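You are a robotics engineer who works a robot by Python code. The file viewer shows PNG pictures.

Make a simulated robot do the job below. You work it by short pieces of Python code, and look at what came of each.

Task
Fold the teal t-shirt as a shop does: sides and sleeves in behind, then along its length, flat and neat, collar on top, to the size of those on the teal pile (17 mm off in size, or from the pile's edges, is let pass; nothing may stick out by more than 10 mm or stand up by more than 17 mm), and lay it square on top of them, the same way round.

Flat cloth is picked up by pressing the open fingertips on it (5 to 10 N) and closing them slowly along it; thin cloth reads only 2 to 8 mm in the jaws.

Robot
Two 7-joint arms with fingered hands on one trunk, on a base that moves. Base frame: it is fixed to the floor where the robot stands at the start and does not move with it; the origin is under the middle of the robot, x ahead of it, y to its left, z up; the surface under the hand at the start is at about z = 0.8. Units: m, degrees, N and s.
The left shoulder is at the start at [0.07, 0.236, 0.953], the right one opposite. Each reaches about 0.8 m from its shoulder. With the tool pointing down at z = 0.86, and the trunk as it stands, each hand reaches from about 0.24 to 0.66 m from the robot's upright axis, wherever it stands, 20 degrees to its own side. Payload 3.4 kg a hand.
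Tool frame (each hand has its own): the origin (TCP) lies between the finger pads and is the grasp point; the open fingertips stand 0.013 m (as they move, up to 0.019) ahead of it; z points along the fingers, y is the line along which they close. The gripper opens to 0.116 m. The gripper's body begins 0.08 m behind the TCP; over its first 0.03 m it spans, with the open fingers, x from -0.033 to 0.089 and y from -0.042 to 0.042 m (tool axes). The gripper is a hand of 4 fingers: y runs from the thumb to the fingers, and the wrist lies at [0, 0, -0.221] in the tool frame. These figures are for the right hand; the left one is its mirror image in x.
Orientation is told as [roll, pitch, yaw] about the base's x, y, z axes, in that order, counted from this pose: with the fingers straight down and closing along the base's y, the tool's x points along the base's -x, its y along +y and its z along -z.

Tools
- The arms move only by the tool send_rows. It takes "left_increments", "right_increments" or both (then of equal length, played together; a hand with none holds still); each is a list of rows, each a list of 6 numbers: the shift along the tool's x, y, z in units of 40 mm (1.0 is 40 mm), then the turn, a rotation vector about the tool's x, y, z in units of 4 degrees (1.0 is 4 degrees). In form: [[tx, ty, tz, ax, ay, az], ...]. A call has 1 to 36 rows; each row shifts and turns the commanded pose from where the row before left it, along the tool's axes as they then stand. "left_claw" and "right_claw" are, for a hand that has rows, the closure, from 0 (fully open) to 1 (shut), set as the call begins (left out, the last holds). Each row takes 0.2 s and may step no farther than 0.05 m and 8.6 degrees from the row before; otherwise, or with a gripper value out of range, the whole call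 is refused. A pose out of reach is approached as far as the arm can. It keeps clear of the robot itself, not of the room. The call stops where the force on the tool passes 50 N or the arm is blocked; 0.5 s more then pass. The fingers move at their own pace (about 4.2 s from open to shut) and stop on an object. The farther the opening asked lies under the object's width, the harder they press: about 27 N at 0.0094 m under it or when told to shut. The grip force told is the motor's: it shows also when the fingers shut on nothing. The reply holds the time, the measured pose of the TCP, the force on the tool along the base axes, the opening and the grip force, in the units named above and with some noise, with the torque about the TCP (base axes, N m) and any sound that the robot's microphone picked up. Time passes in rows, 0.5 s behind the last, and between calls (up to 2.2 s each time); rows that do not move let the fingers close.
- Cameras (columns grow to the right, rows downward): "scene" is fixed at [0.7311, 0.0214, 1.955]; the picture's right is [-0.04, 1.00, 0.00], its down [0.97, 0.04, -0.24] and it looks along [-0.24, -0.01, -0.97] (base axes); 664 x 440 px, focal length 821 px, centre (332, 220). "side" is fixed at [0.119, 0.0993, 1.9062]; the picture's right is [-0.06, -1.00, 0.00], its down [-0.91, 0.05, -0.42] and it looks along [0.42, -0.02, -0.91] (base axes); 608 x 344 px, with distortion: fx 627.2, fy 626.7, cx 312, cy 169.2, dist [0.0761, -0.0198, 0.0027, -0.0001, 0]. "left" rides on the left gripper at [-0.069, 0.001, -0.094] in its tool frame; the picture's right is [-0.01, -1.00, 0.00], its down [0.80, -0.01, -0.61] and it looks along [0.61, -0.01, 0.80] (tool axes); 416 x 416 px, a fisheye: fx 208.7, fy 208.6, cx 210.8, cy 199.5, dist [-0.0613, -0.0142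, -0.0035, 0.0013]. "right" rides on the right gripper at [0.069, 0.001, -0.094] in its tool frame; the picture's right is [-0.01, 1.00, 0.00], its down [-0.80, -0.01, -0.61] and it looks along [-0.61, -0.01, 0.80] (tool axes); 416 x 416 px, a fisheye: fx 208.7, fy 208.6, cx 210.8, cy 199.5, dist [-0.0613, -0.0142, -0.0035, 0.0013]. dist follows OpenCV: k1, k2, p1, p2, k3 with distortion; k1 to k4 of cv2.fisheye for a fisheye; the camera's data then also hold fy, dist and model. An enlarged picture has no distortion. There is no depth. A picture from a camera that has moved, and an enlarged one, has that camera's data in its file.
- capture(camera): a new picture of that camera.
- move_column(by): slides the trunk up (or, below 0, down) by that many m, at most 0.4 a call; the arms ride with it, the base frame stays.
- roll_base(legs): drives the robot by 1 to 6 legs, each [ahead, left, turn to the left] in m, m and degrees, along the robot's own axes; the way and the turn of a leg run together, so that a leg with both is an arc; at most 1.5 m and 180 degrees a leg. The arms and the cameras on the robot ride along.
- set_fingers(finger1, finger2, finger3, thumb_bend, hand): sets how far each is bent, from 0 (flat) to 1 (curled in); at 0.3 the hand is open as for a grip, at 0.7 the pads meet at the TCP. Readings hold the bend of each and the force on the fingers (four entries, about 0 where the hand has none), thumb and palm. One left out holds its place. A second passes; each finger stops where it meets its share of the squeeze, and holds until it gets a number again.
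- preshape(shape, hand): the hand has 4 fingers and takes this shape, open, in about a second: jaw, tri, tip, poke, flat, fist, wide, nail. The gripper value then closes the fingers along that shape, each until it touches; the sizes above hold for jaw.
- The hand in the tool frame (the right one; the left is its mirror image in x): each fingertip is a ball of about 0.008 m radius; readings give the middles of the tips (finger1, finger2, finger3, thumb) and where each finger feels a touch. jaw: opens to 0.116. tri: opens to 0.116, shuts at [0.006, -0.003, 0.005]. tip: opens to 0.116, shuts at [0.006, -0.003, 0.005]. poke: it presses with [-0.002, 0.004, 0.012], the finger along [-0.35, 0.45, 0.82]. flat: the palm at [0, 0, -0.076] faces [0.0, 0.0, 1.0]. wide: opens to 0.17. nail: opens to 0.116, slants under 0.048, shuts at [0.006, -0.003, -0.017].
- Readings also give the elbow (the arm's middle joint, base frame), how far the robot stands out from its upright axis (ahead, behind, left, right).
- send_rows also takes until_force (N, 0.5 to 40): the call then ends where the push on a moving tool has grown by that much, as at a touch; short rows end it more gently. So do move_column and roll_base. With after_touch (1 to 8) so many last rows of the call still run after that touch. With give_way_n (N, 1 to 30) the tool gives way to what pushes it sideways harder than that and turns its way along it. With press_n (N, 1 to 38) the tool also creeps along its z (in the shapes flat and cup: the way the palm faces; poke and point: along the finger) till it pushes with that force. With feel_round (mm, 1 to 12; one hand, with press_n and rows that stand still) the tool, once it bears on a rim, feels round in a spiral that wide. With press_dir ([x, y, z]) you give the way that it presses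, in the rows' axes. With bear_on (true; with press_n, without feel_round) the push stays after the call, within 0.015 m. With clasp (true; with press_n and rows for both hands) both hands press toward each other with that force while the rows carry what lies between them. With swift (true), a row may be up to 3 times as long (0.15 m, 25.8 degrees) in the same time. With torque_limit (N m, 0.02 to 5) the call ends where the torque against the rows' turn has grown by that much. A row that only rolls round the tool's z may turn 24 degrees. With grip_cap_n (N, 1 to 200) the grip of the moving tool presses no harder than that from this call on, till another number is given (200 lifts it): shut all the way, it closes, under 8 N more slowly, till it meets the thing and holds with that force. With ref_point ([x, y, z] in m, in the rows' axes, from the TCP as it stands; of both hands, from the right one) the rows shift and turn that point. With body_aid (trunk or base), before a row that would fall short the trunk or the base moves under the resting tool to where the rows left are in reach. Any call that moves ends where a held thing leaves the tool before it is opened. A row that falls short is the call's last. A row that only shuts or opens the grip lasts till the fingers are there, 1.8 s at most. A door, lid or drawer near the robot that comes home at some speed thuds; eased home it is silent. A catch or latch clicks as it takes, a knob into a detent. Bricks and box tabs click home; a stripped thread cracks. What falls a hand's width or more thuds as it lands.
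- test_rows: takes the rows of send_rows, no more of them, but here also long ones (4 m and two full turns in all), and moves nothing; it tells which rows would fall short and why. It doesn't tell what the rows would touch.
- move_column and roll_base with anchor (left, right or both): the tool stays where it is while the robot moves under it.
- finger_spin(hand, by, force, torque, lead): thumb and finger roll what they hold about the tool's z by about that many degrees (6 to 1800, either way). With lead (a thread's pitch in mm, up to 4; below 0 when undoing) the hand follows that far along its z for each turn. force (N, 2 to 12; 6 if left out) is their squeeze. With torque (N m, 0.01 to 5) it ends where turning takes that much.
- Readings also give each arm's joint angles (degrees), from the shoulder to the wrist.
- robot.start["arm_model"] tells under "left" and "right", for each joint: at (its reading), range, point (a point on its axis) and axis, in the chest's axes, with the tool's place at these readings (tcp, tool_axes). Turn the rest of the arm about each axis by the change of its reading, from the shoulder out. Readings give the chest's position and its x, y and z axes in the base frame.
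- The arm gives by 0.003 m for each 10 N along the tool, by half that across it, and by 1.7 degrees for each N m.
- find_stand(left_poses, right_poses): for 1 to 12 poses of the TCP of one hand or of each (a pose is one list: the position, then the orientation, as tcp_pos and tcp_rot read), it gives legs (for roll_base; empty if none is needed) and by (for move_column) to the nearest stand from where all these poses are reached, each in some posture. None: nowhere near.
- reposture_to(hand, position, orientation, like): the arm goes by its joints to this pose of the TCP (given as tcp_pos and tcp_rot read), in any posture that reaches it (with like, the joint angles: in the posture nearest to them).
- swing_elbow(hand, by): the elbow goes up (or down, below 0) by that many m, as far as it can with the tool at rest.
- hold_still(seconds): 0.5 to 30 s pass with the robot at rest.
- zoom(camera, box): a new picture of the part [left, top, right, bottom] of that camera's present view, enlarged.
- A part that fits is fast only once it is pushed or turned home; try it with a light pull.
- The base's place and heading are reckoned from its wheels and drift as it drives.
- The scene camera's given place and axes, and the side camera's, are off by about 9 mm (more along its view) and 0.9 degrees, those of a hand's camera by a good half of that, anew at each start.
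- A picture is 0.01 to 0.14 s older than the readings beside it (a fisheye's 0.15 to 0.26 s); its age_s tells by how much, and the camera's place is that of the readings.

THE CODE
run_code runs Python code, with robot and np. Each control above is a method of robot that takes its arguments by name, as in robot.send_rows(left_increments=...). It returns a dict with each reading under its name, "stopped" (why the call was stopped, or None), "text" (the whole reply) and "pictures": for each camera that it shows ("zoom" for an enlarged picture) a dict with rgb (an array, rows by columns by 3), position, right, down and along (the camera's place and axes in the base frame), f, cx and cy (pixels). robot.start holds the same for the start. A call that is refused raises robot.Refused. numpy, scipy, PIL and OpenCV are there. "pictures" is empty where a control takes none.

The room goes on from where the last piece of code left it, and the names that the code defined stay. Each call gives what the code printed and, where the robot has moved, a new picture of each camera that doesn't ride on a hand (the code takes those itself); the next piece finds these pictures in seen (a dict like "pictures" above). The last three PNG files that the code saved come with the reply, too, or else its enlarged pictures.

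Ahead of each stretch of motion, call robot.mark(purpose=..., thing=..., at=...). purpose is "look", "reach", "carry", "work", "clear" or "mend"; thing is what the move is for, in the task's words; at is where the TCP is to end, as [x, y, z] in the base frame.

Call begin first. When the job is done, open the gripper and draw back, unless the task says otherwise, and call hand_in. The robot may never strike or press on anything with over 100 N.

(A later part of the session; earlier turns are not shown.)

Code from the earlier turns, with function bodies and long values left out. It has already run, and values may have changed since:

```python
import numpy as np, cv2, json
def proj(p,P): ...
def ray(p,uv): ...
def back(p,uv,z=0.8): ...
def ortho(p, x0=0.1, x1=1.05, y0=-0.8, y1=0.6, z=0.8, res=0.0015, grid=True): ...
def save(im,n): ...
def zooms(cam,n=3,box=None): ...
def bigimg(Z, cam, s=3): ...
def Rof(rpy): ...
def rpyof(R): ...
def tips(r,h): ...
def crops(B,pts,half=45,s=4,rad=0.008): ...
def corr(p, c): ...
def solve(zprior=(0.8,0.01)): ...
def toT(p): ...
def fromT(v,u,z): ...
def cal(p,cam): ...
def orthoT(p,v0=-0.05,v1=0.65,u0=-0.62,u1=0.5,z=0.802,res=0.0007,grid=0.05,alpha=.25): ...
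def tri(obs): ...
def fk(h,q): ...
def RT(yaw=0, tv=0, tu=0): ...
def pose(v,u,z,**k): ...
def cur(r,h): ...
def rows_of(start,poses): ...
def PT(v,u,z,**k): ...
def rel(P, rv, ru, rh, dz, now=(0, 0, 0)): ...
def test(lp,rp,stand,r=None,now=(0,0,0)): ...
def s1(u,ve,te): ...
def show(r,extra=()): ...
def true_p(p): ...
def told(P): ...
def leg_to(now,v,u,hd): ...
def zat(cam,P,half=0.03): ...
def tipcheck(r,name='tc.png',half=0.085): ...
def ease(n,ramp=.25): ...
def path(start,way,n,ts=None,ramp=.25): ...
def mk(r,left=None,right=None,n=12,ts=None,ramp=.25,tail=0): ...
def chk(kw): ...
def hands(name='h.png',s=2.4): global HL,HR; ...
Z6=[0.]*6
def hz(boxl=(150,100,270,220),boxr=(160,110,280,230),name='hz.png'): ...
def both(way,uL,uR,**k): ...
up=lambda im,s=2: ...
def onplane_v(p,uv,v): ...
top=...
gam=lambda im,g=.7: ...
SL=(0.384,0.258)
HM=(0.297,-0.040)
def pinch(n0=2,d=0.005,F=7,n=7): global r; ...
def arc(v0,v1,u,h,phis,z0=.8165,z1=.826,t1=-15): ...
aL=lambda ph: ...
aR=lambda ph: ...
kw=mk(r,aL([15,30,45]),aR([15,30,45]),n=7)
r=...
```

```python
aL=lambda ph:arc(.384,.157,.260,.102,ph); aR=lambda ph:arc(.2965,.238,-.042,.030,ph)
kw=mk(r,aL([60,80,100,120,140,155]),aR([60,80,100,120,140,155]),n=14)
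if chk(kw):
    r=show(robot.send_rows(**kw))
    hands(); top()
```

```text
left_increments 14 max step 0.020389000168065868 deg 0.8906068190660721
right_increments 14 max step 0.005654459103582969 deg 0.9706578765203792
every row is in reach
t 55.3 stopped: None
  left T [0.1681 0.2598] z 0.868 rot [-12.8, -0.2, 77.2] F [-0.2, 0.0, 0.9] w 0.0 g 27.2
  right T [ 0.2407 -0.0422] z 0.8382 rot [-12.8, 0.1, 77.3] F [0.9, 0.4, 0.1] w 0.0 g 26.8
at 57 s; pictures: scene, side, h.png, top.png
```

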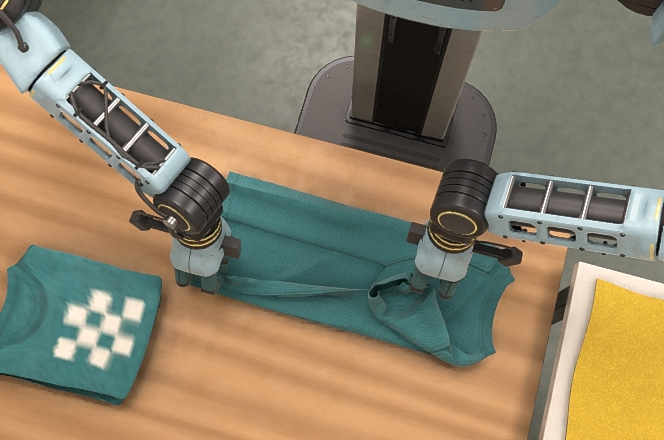

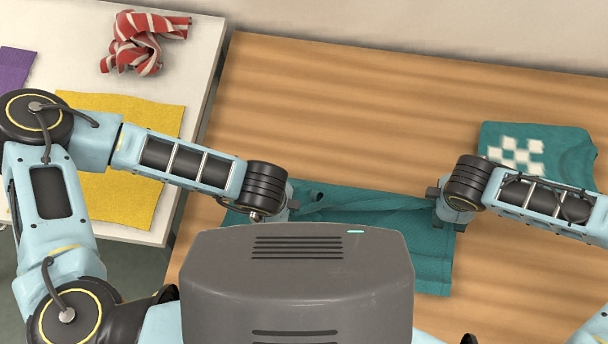

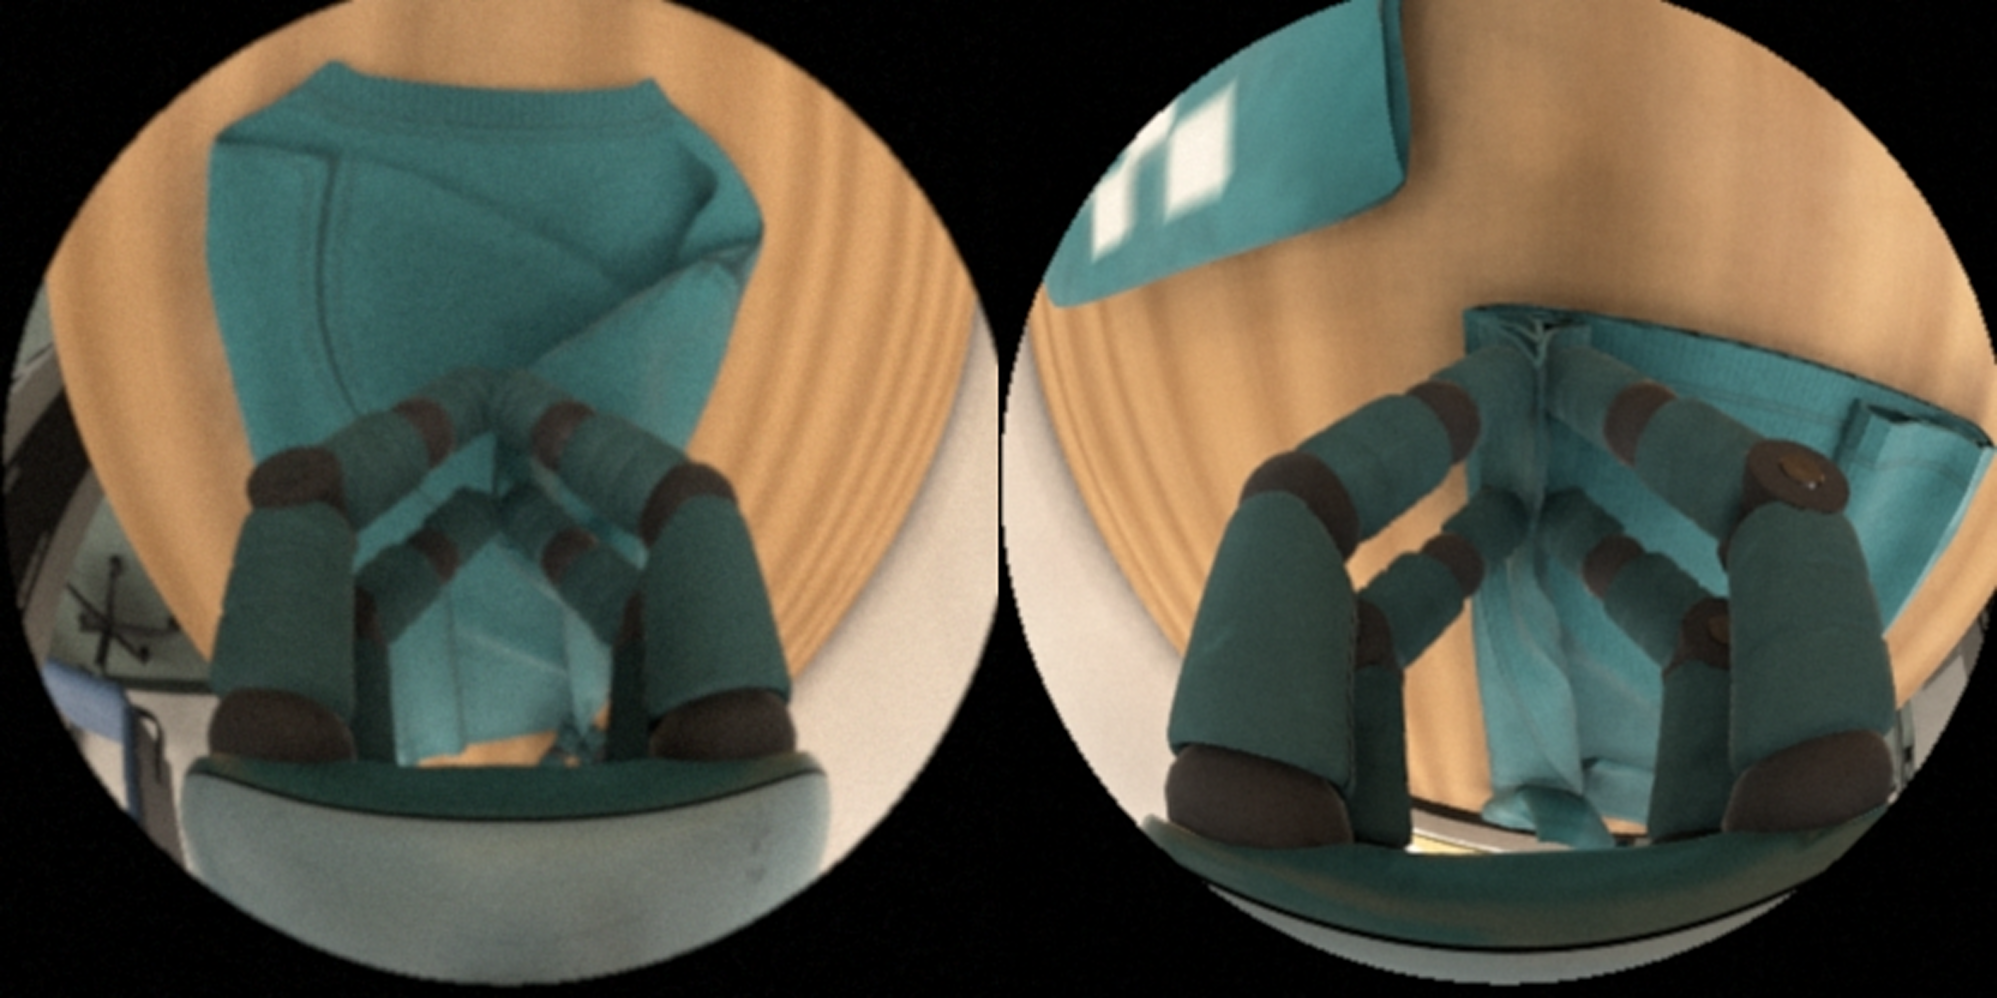

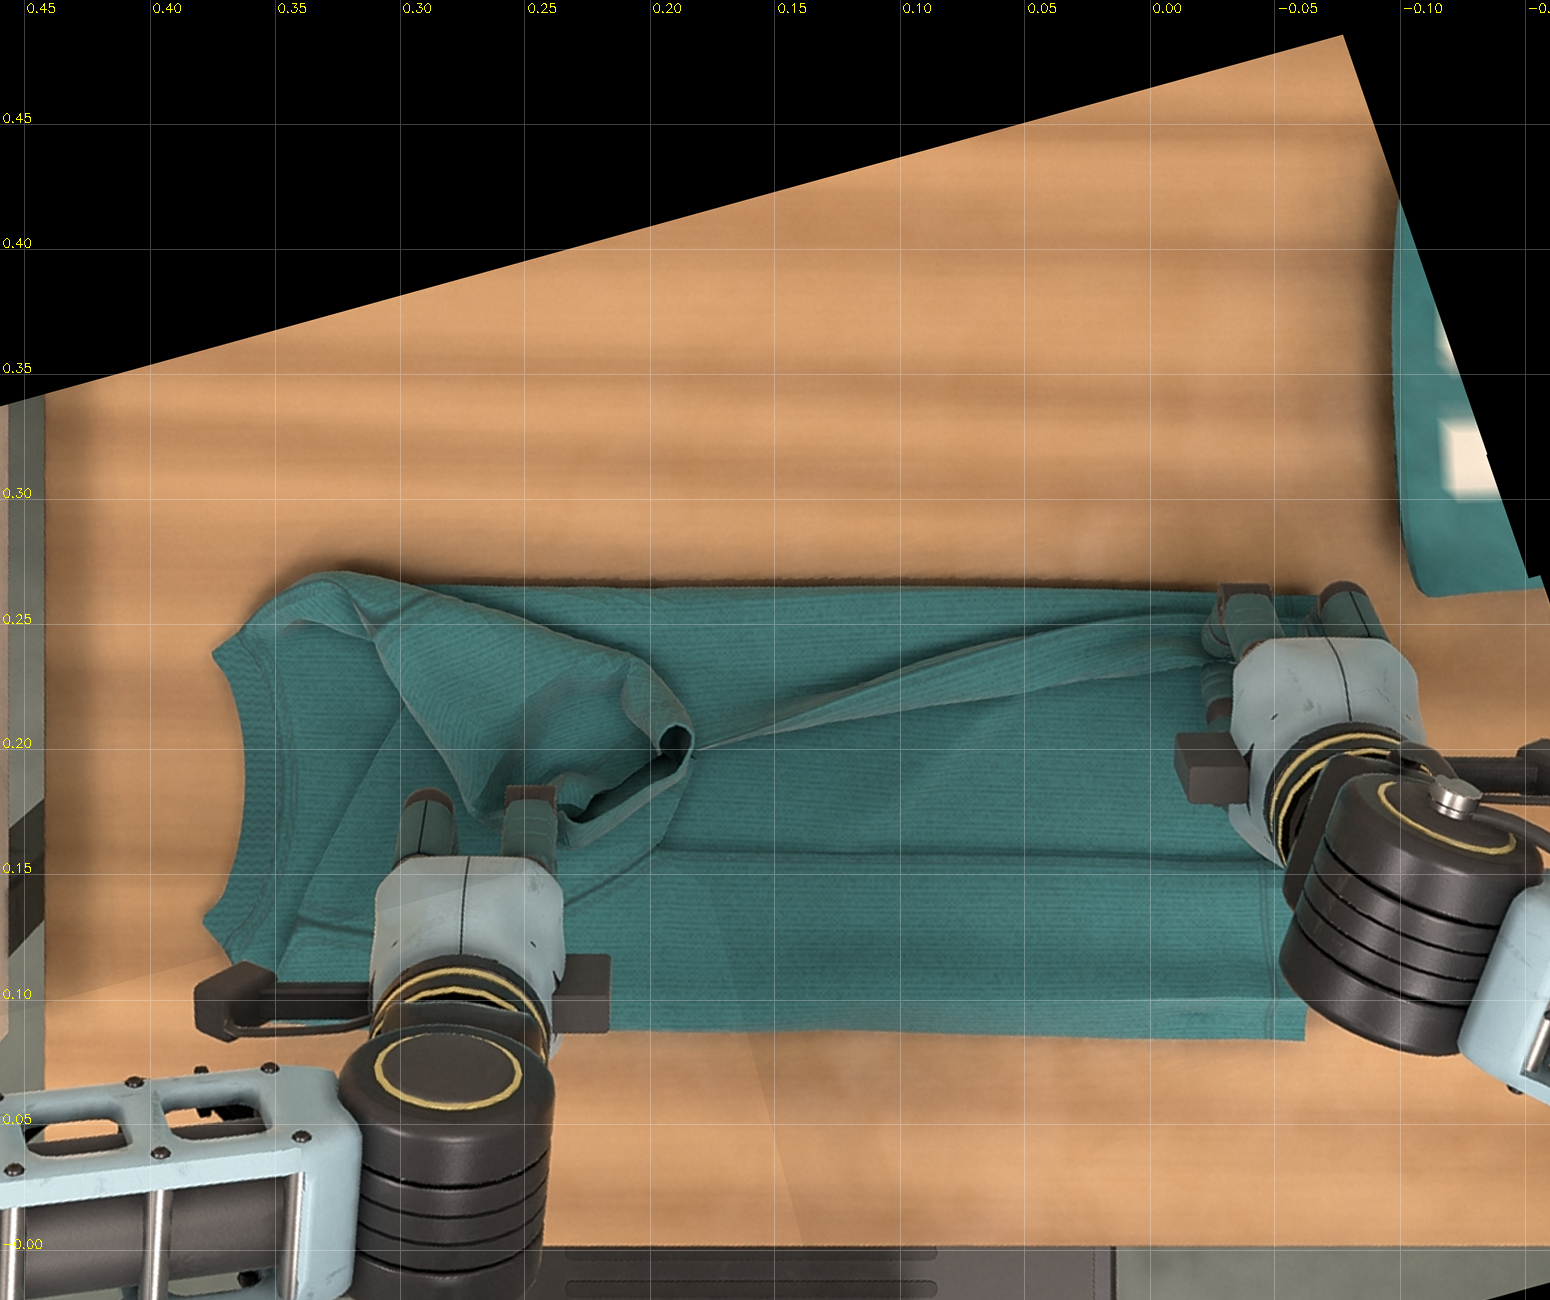

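```python
a=zat('scene',fromT(.21,.265,.82),.085); b=zat('scene',fromT(.24,-.0,.81),.07)
save(np.vstack([up(gam(a['rgb']),2),up(gam(b['rgb']),2)]),'a.png')
a=zat('side',fromT(.23,.23,.82),.06); save(up(gam(a['rgb']),2),'b.png')
hz((150,90,330,270),(160,95,290,225))
```

```text
at 62 s; pictures: a.png, b.png, hz.png
```

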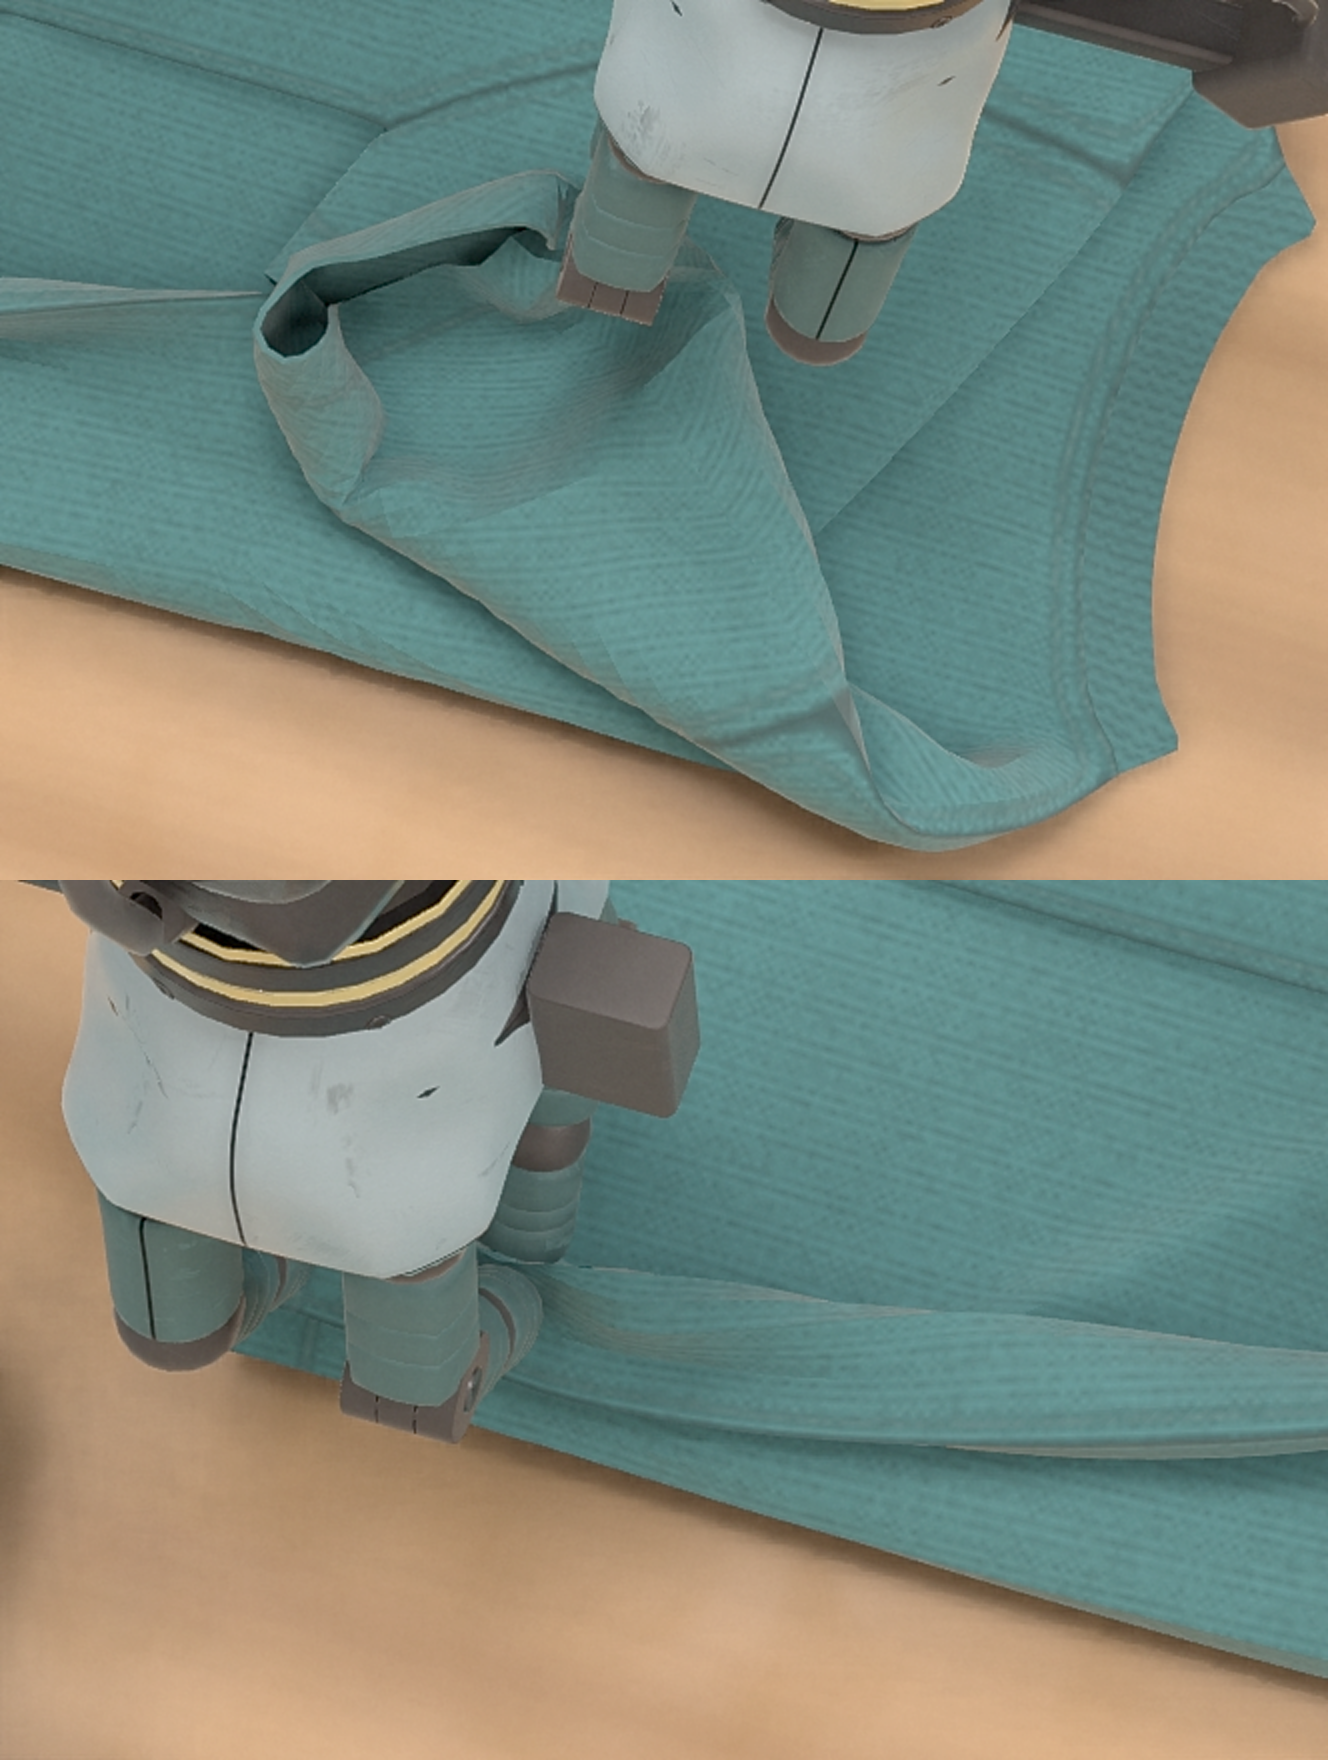

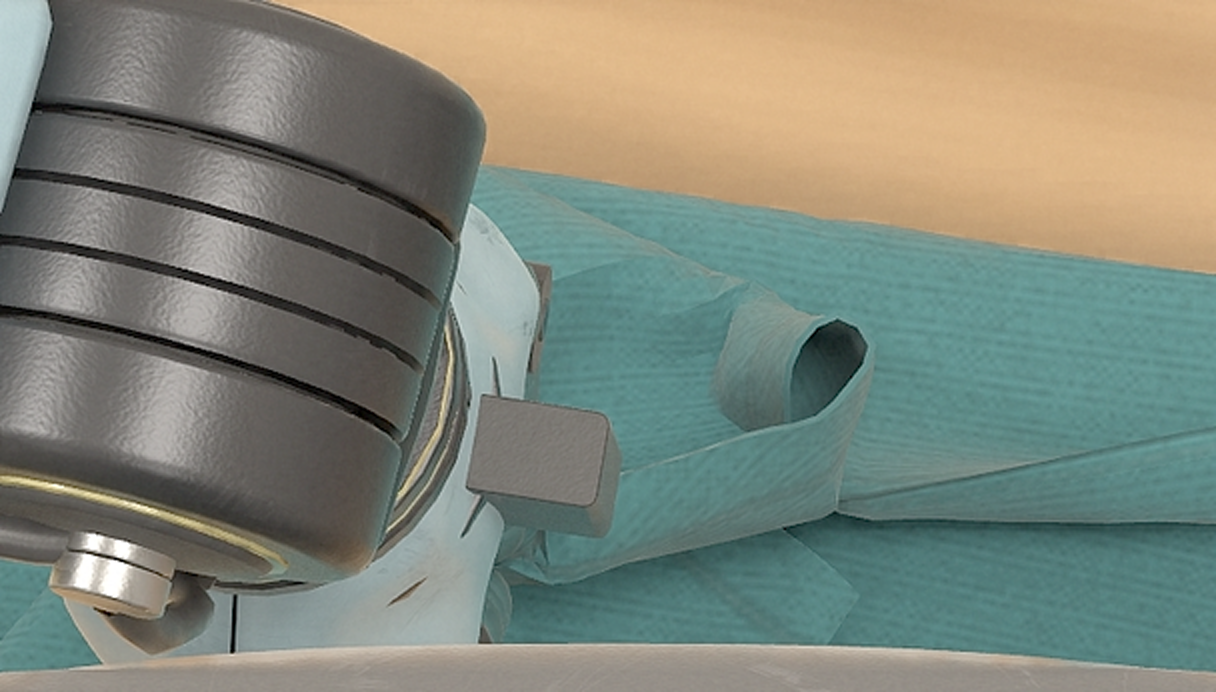

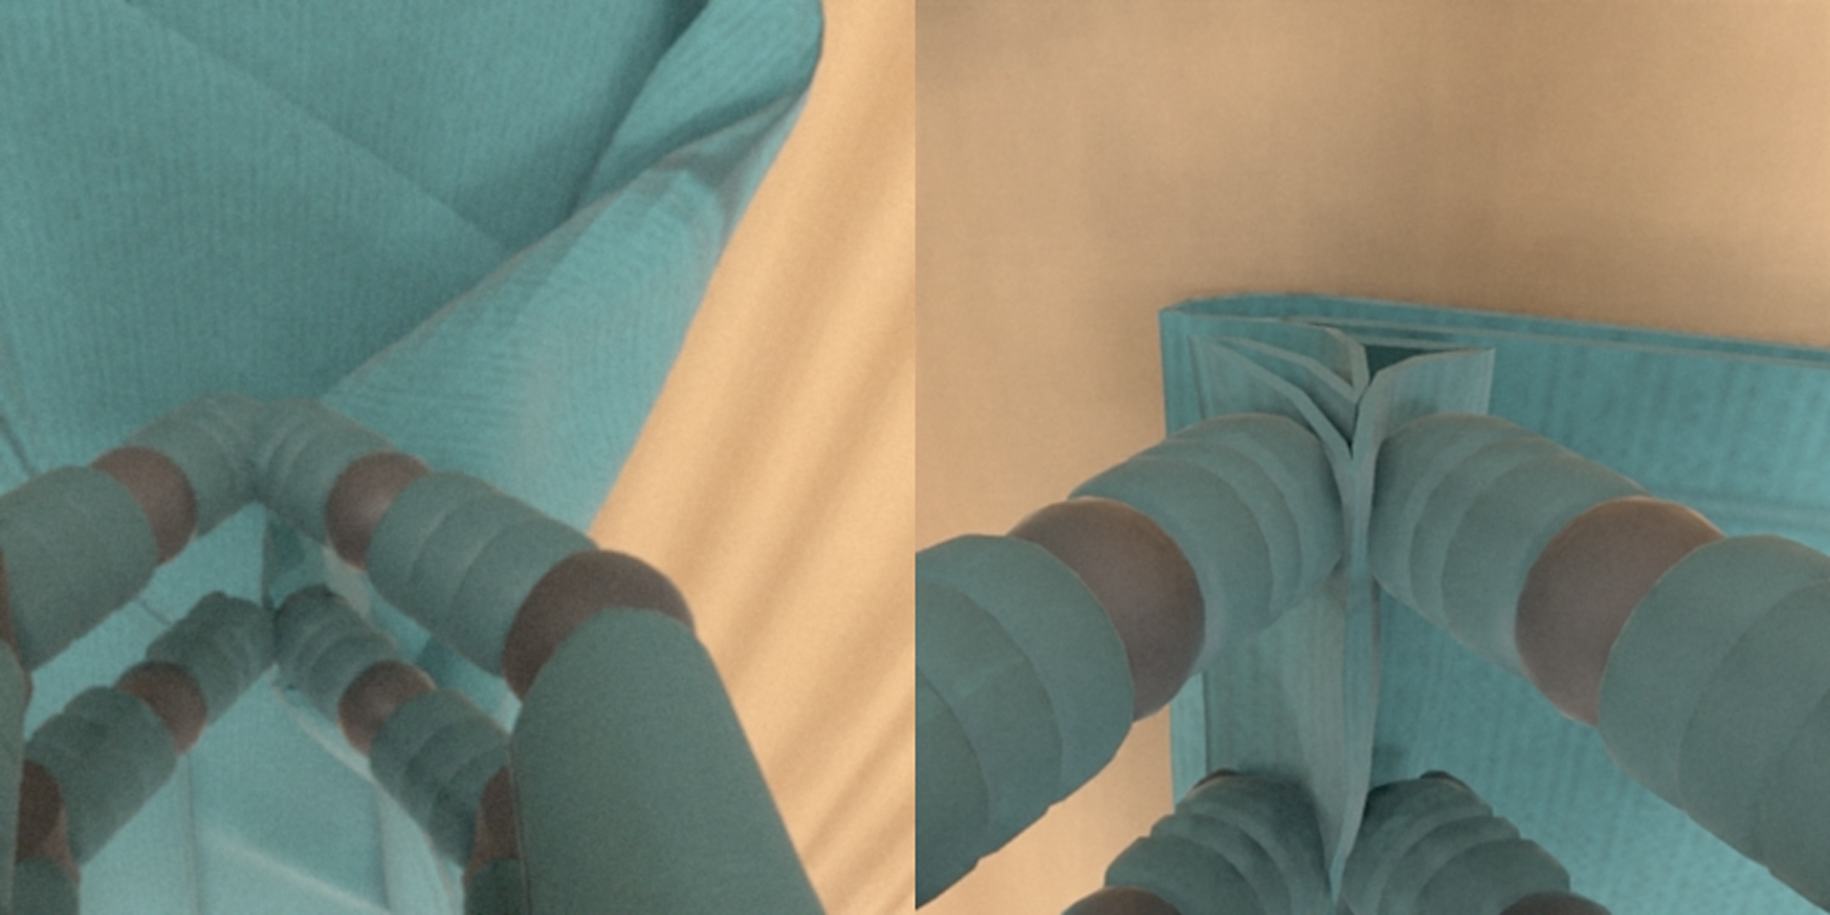

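```python
kw=mk(r,[PT(.153,.259,.848,yaw=90,tv=-14),PT(.147,.258,.829,yaw=90,tv=-15)],[PT(.239,-.042,.831,yaw=90,tv=-12),PT(.238,-.041,.826,yaw=90,tv=-10)],n=6)
if chk(kw):
    r=show(robot.send_rows(**kw))
    a0=zat('scene',fromT(.2,.265,.82),.085)
    robot.mark(purpose='clear',thing='teal t-shirt',at=[float(x) for x in fromT(.147,.258,.829)])
    r=show(robot.send_rows(left_increments=[Z6]*4,right_increments=[Z6]*4,left_claw=.76,right_claw=.76))
    a=zat('scene',fromT(.2,.265,.82),.085)
    save(np.vstack([up(gam(a0['rgb']),1.6),up(gam(a['rgb']),1.6)]),'a.png')
    hz((150,90,330,270),(140,85,310,255)); top()
```

```text
left_increments 6 max step 0.009543654078131883 deg 0.4694967972784582
right_increments 6 max step 0.002627793945895565 deg 1.0820599733843923
every row is in reach
t 65.5 stopped: None
  left T [0.1466 0.2584] z 0.8285 rot [-14.9, 0.0, 77.3] F [-0.3, 0.1, 1.2] w 0.0 g 27.1
  right T [ 0.2381 -0.0409] z 0.8259 rot [-10.2, 0.2, 77.4] F [0.5, 0.1, 1.2] w 0.0 g 27.4
t 67.7 stopped: None
  left T [0.1465 0.2579] z 0.829 rot [-15.0, 0.0, 77.3] F [-0.2, 0.3, 1.3] w 0.0278 g 0.1
  right T [ 0.238 -0.041] z 0.8258 rot [-10.2, 0.2, 77.3] F [0.4, 0.0, 0.9] w 0.0204 g 1.2
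at 68 s; pictures: scene, side, a.png, hz.png, top.png
```

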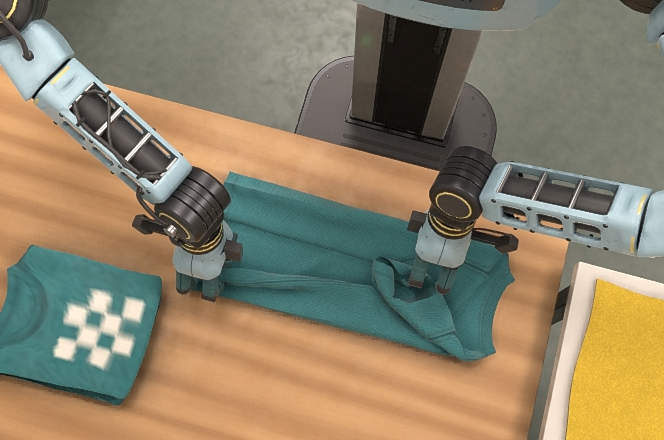

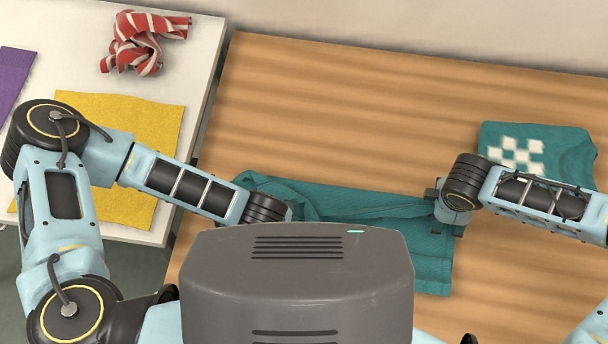

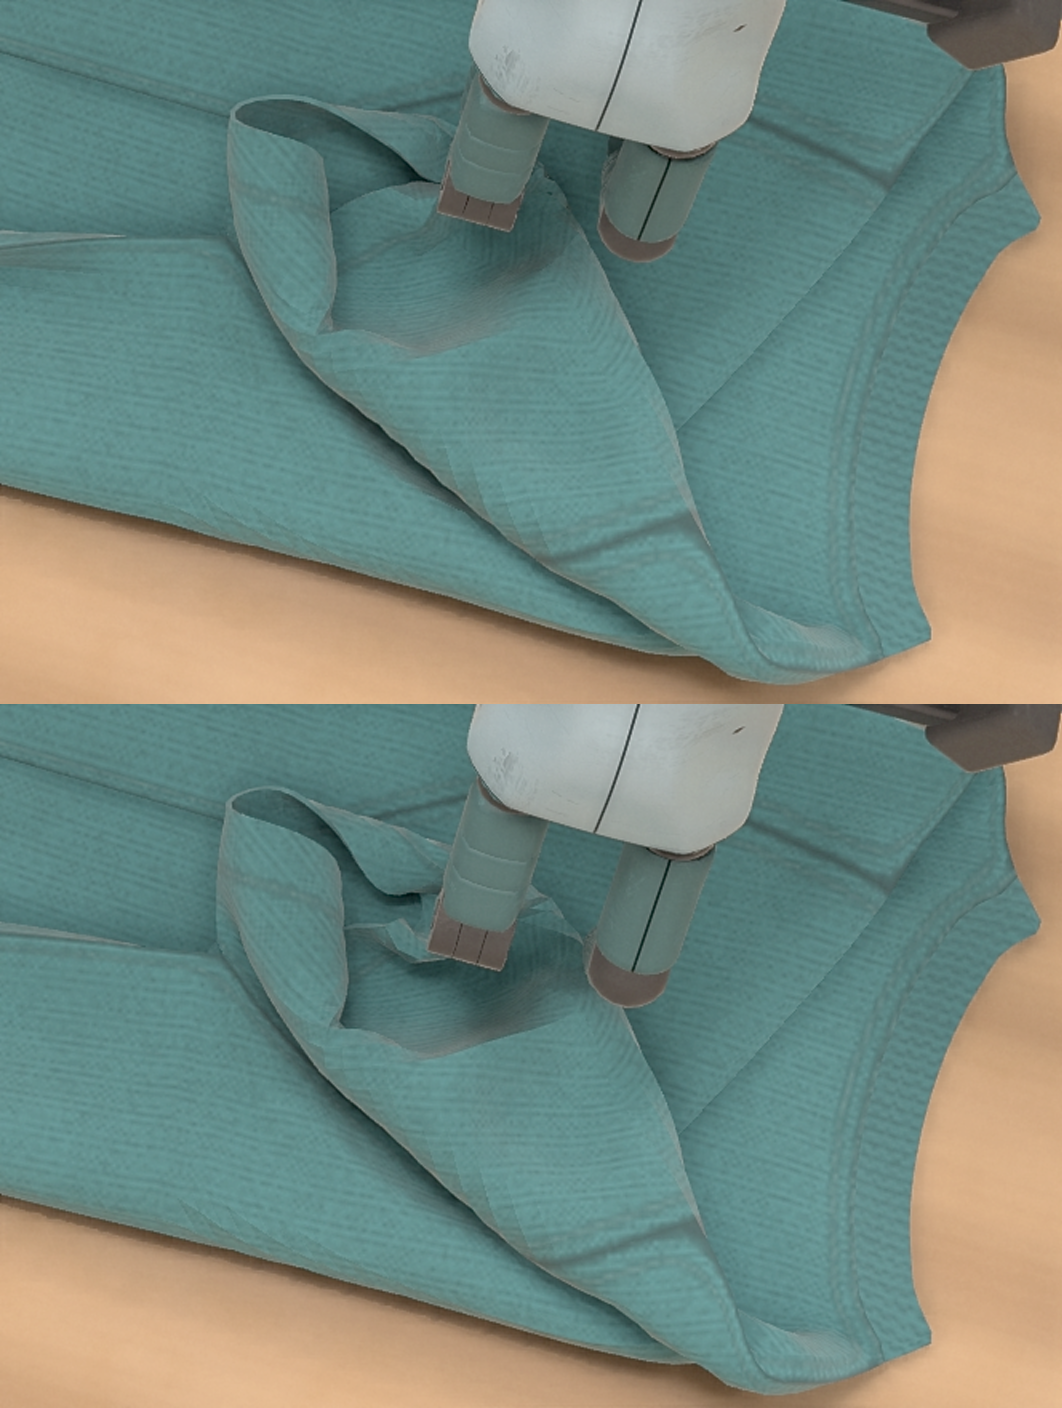

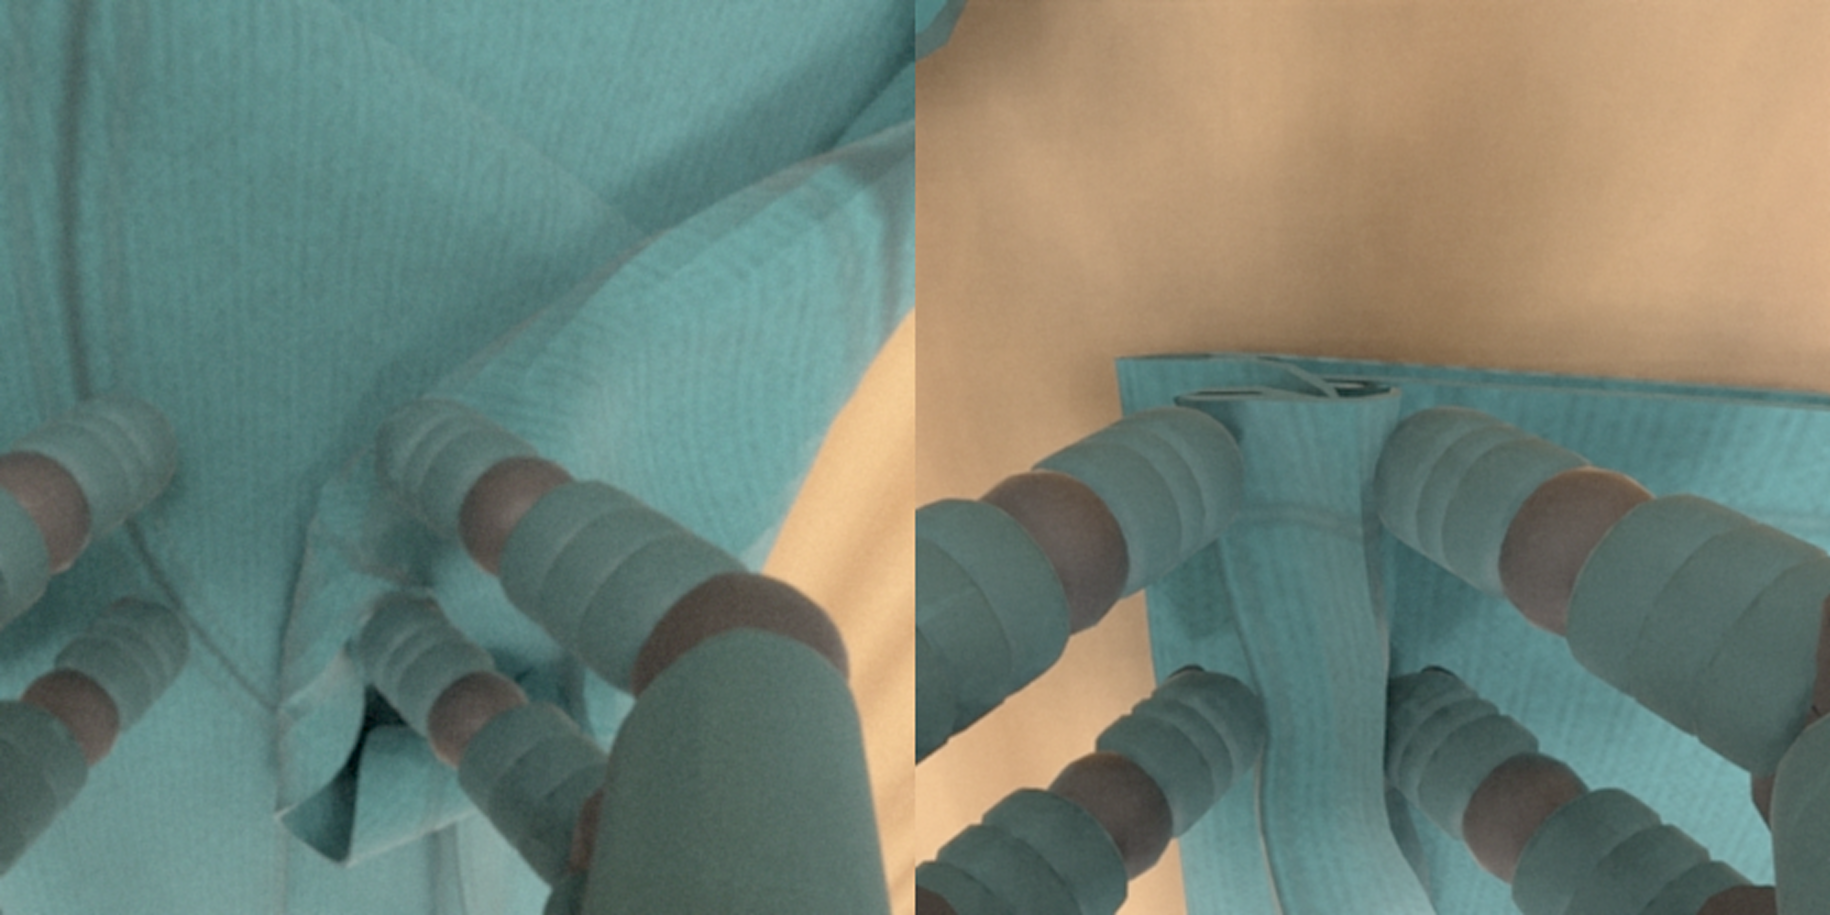

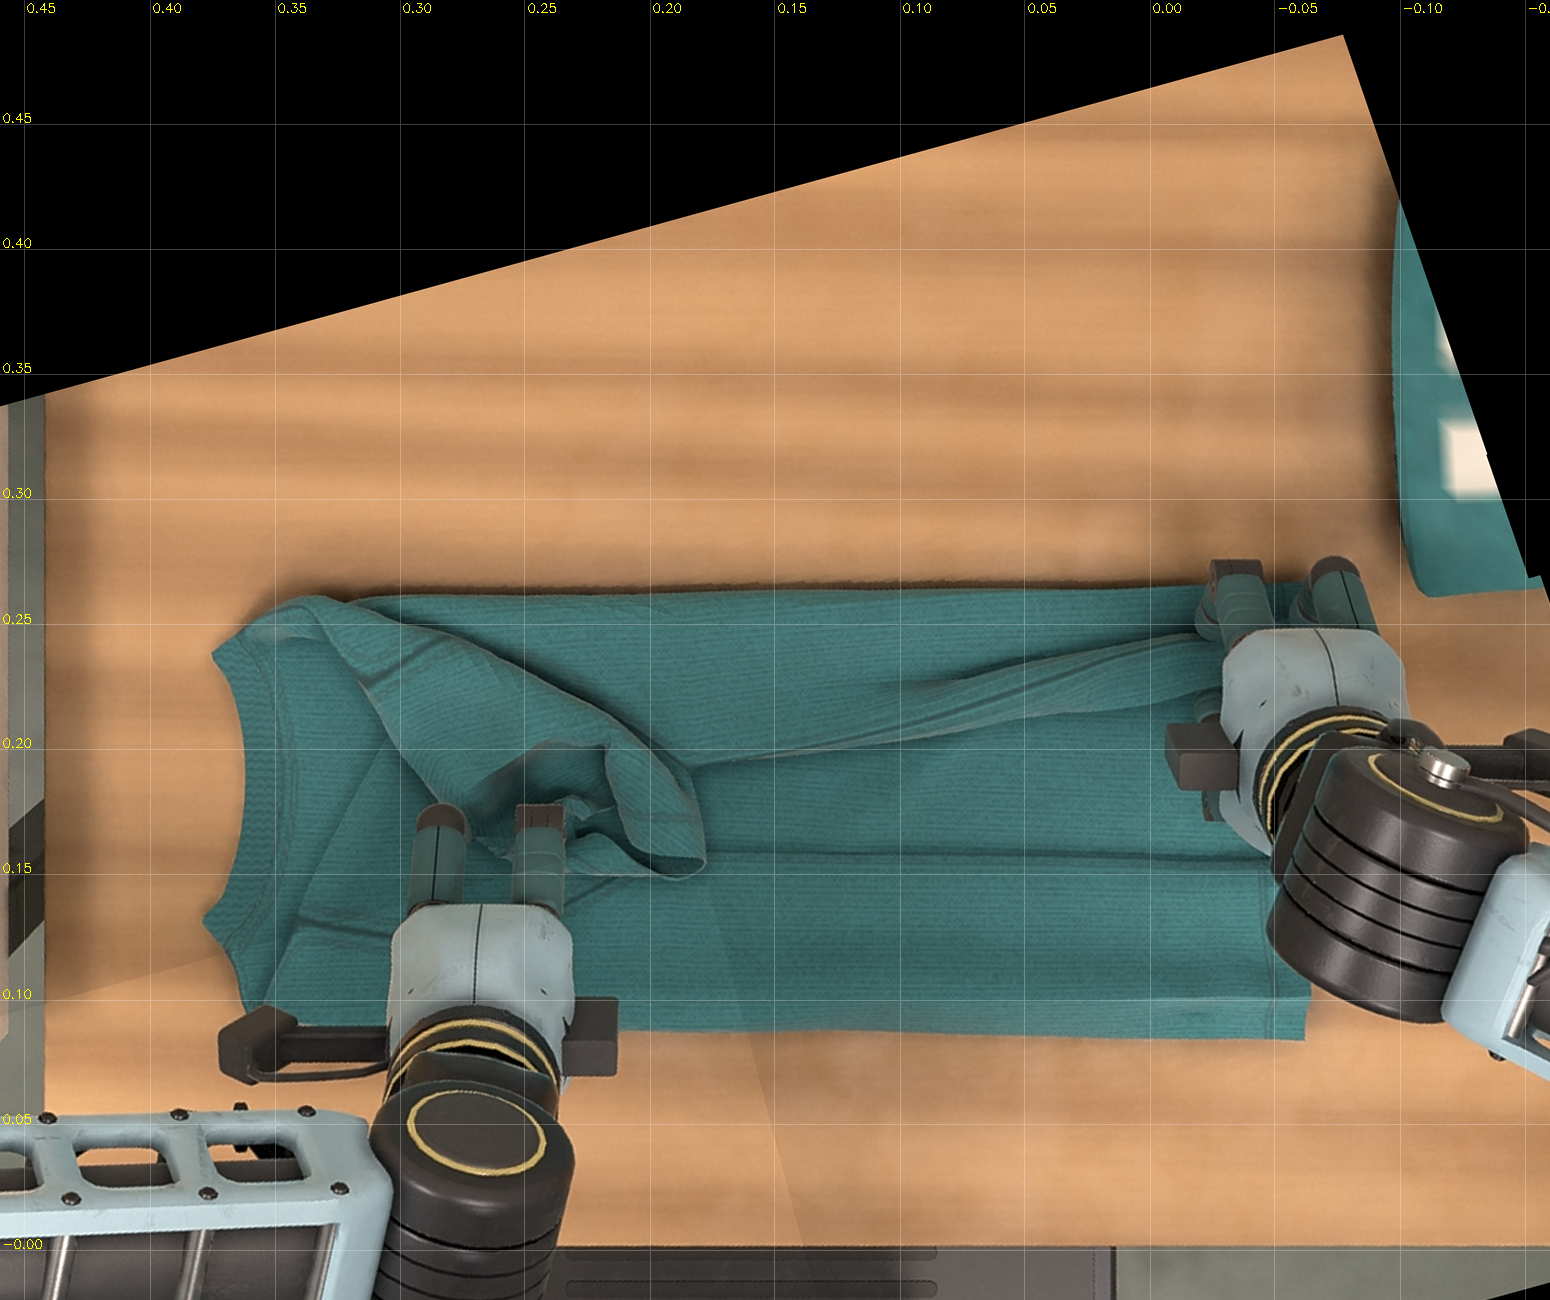

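```python
kw=mk(r,[PT(.132,.265,.828,yaw=90,tv=-3),PT(.105,.279,.828,yaw=90,tv=6),PT(.078,.292,.829,yaw=90,tv=8)],
        [PT(.222,-.041,.824,yaw=90,tv=2),PT(.195,-.041,.8245,yaw=90,tv=9),PT(.165,-.041,.827,yaw=90,tv=10)],n=12,ts=[0,.25,.62,1])
if chk(kw):
    robot.mark(purpose='work',thing='teal t-shirt',at=[float(x) for x in fromT(.078,.292,.829)])
    r=show(robot.send_rows(**kw))
    a=zat('scene',fromT(.18,.265,.82),.095); b=zat('scene',fromT(.21,.02,.81),.085)
    save(np.vstack([up(gam(a['rgb']),1.6),up(gam(b['rgb']),1.6)]),'a.png')
    hz((150,90,370,310),(90,85,310,305)); top()
```

```text
left_increments 12 max step 0.008991719159219118 deg 4.636029025795469
right_increments 12 max step 0.008275198151676167 deg 4.745372659874534
every row is in reach
t 70.6 stopped: None
  left T [0.0782 0.2924] z 0.8278 rot [7.8, 0.3, 77.1] F [0.6, -0.5, 0.1] w 0.0281 g 0.0
  right T [ 0.1648 -0.0404] z 0.827 rot [10.2, -0.2, 77.2] F [-0.3, -0.4, 0.1] w 0.02 g 0.0
at 71 s; pictures: scene, side, a.png, hz.png, top.png
```

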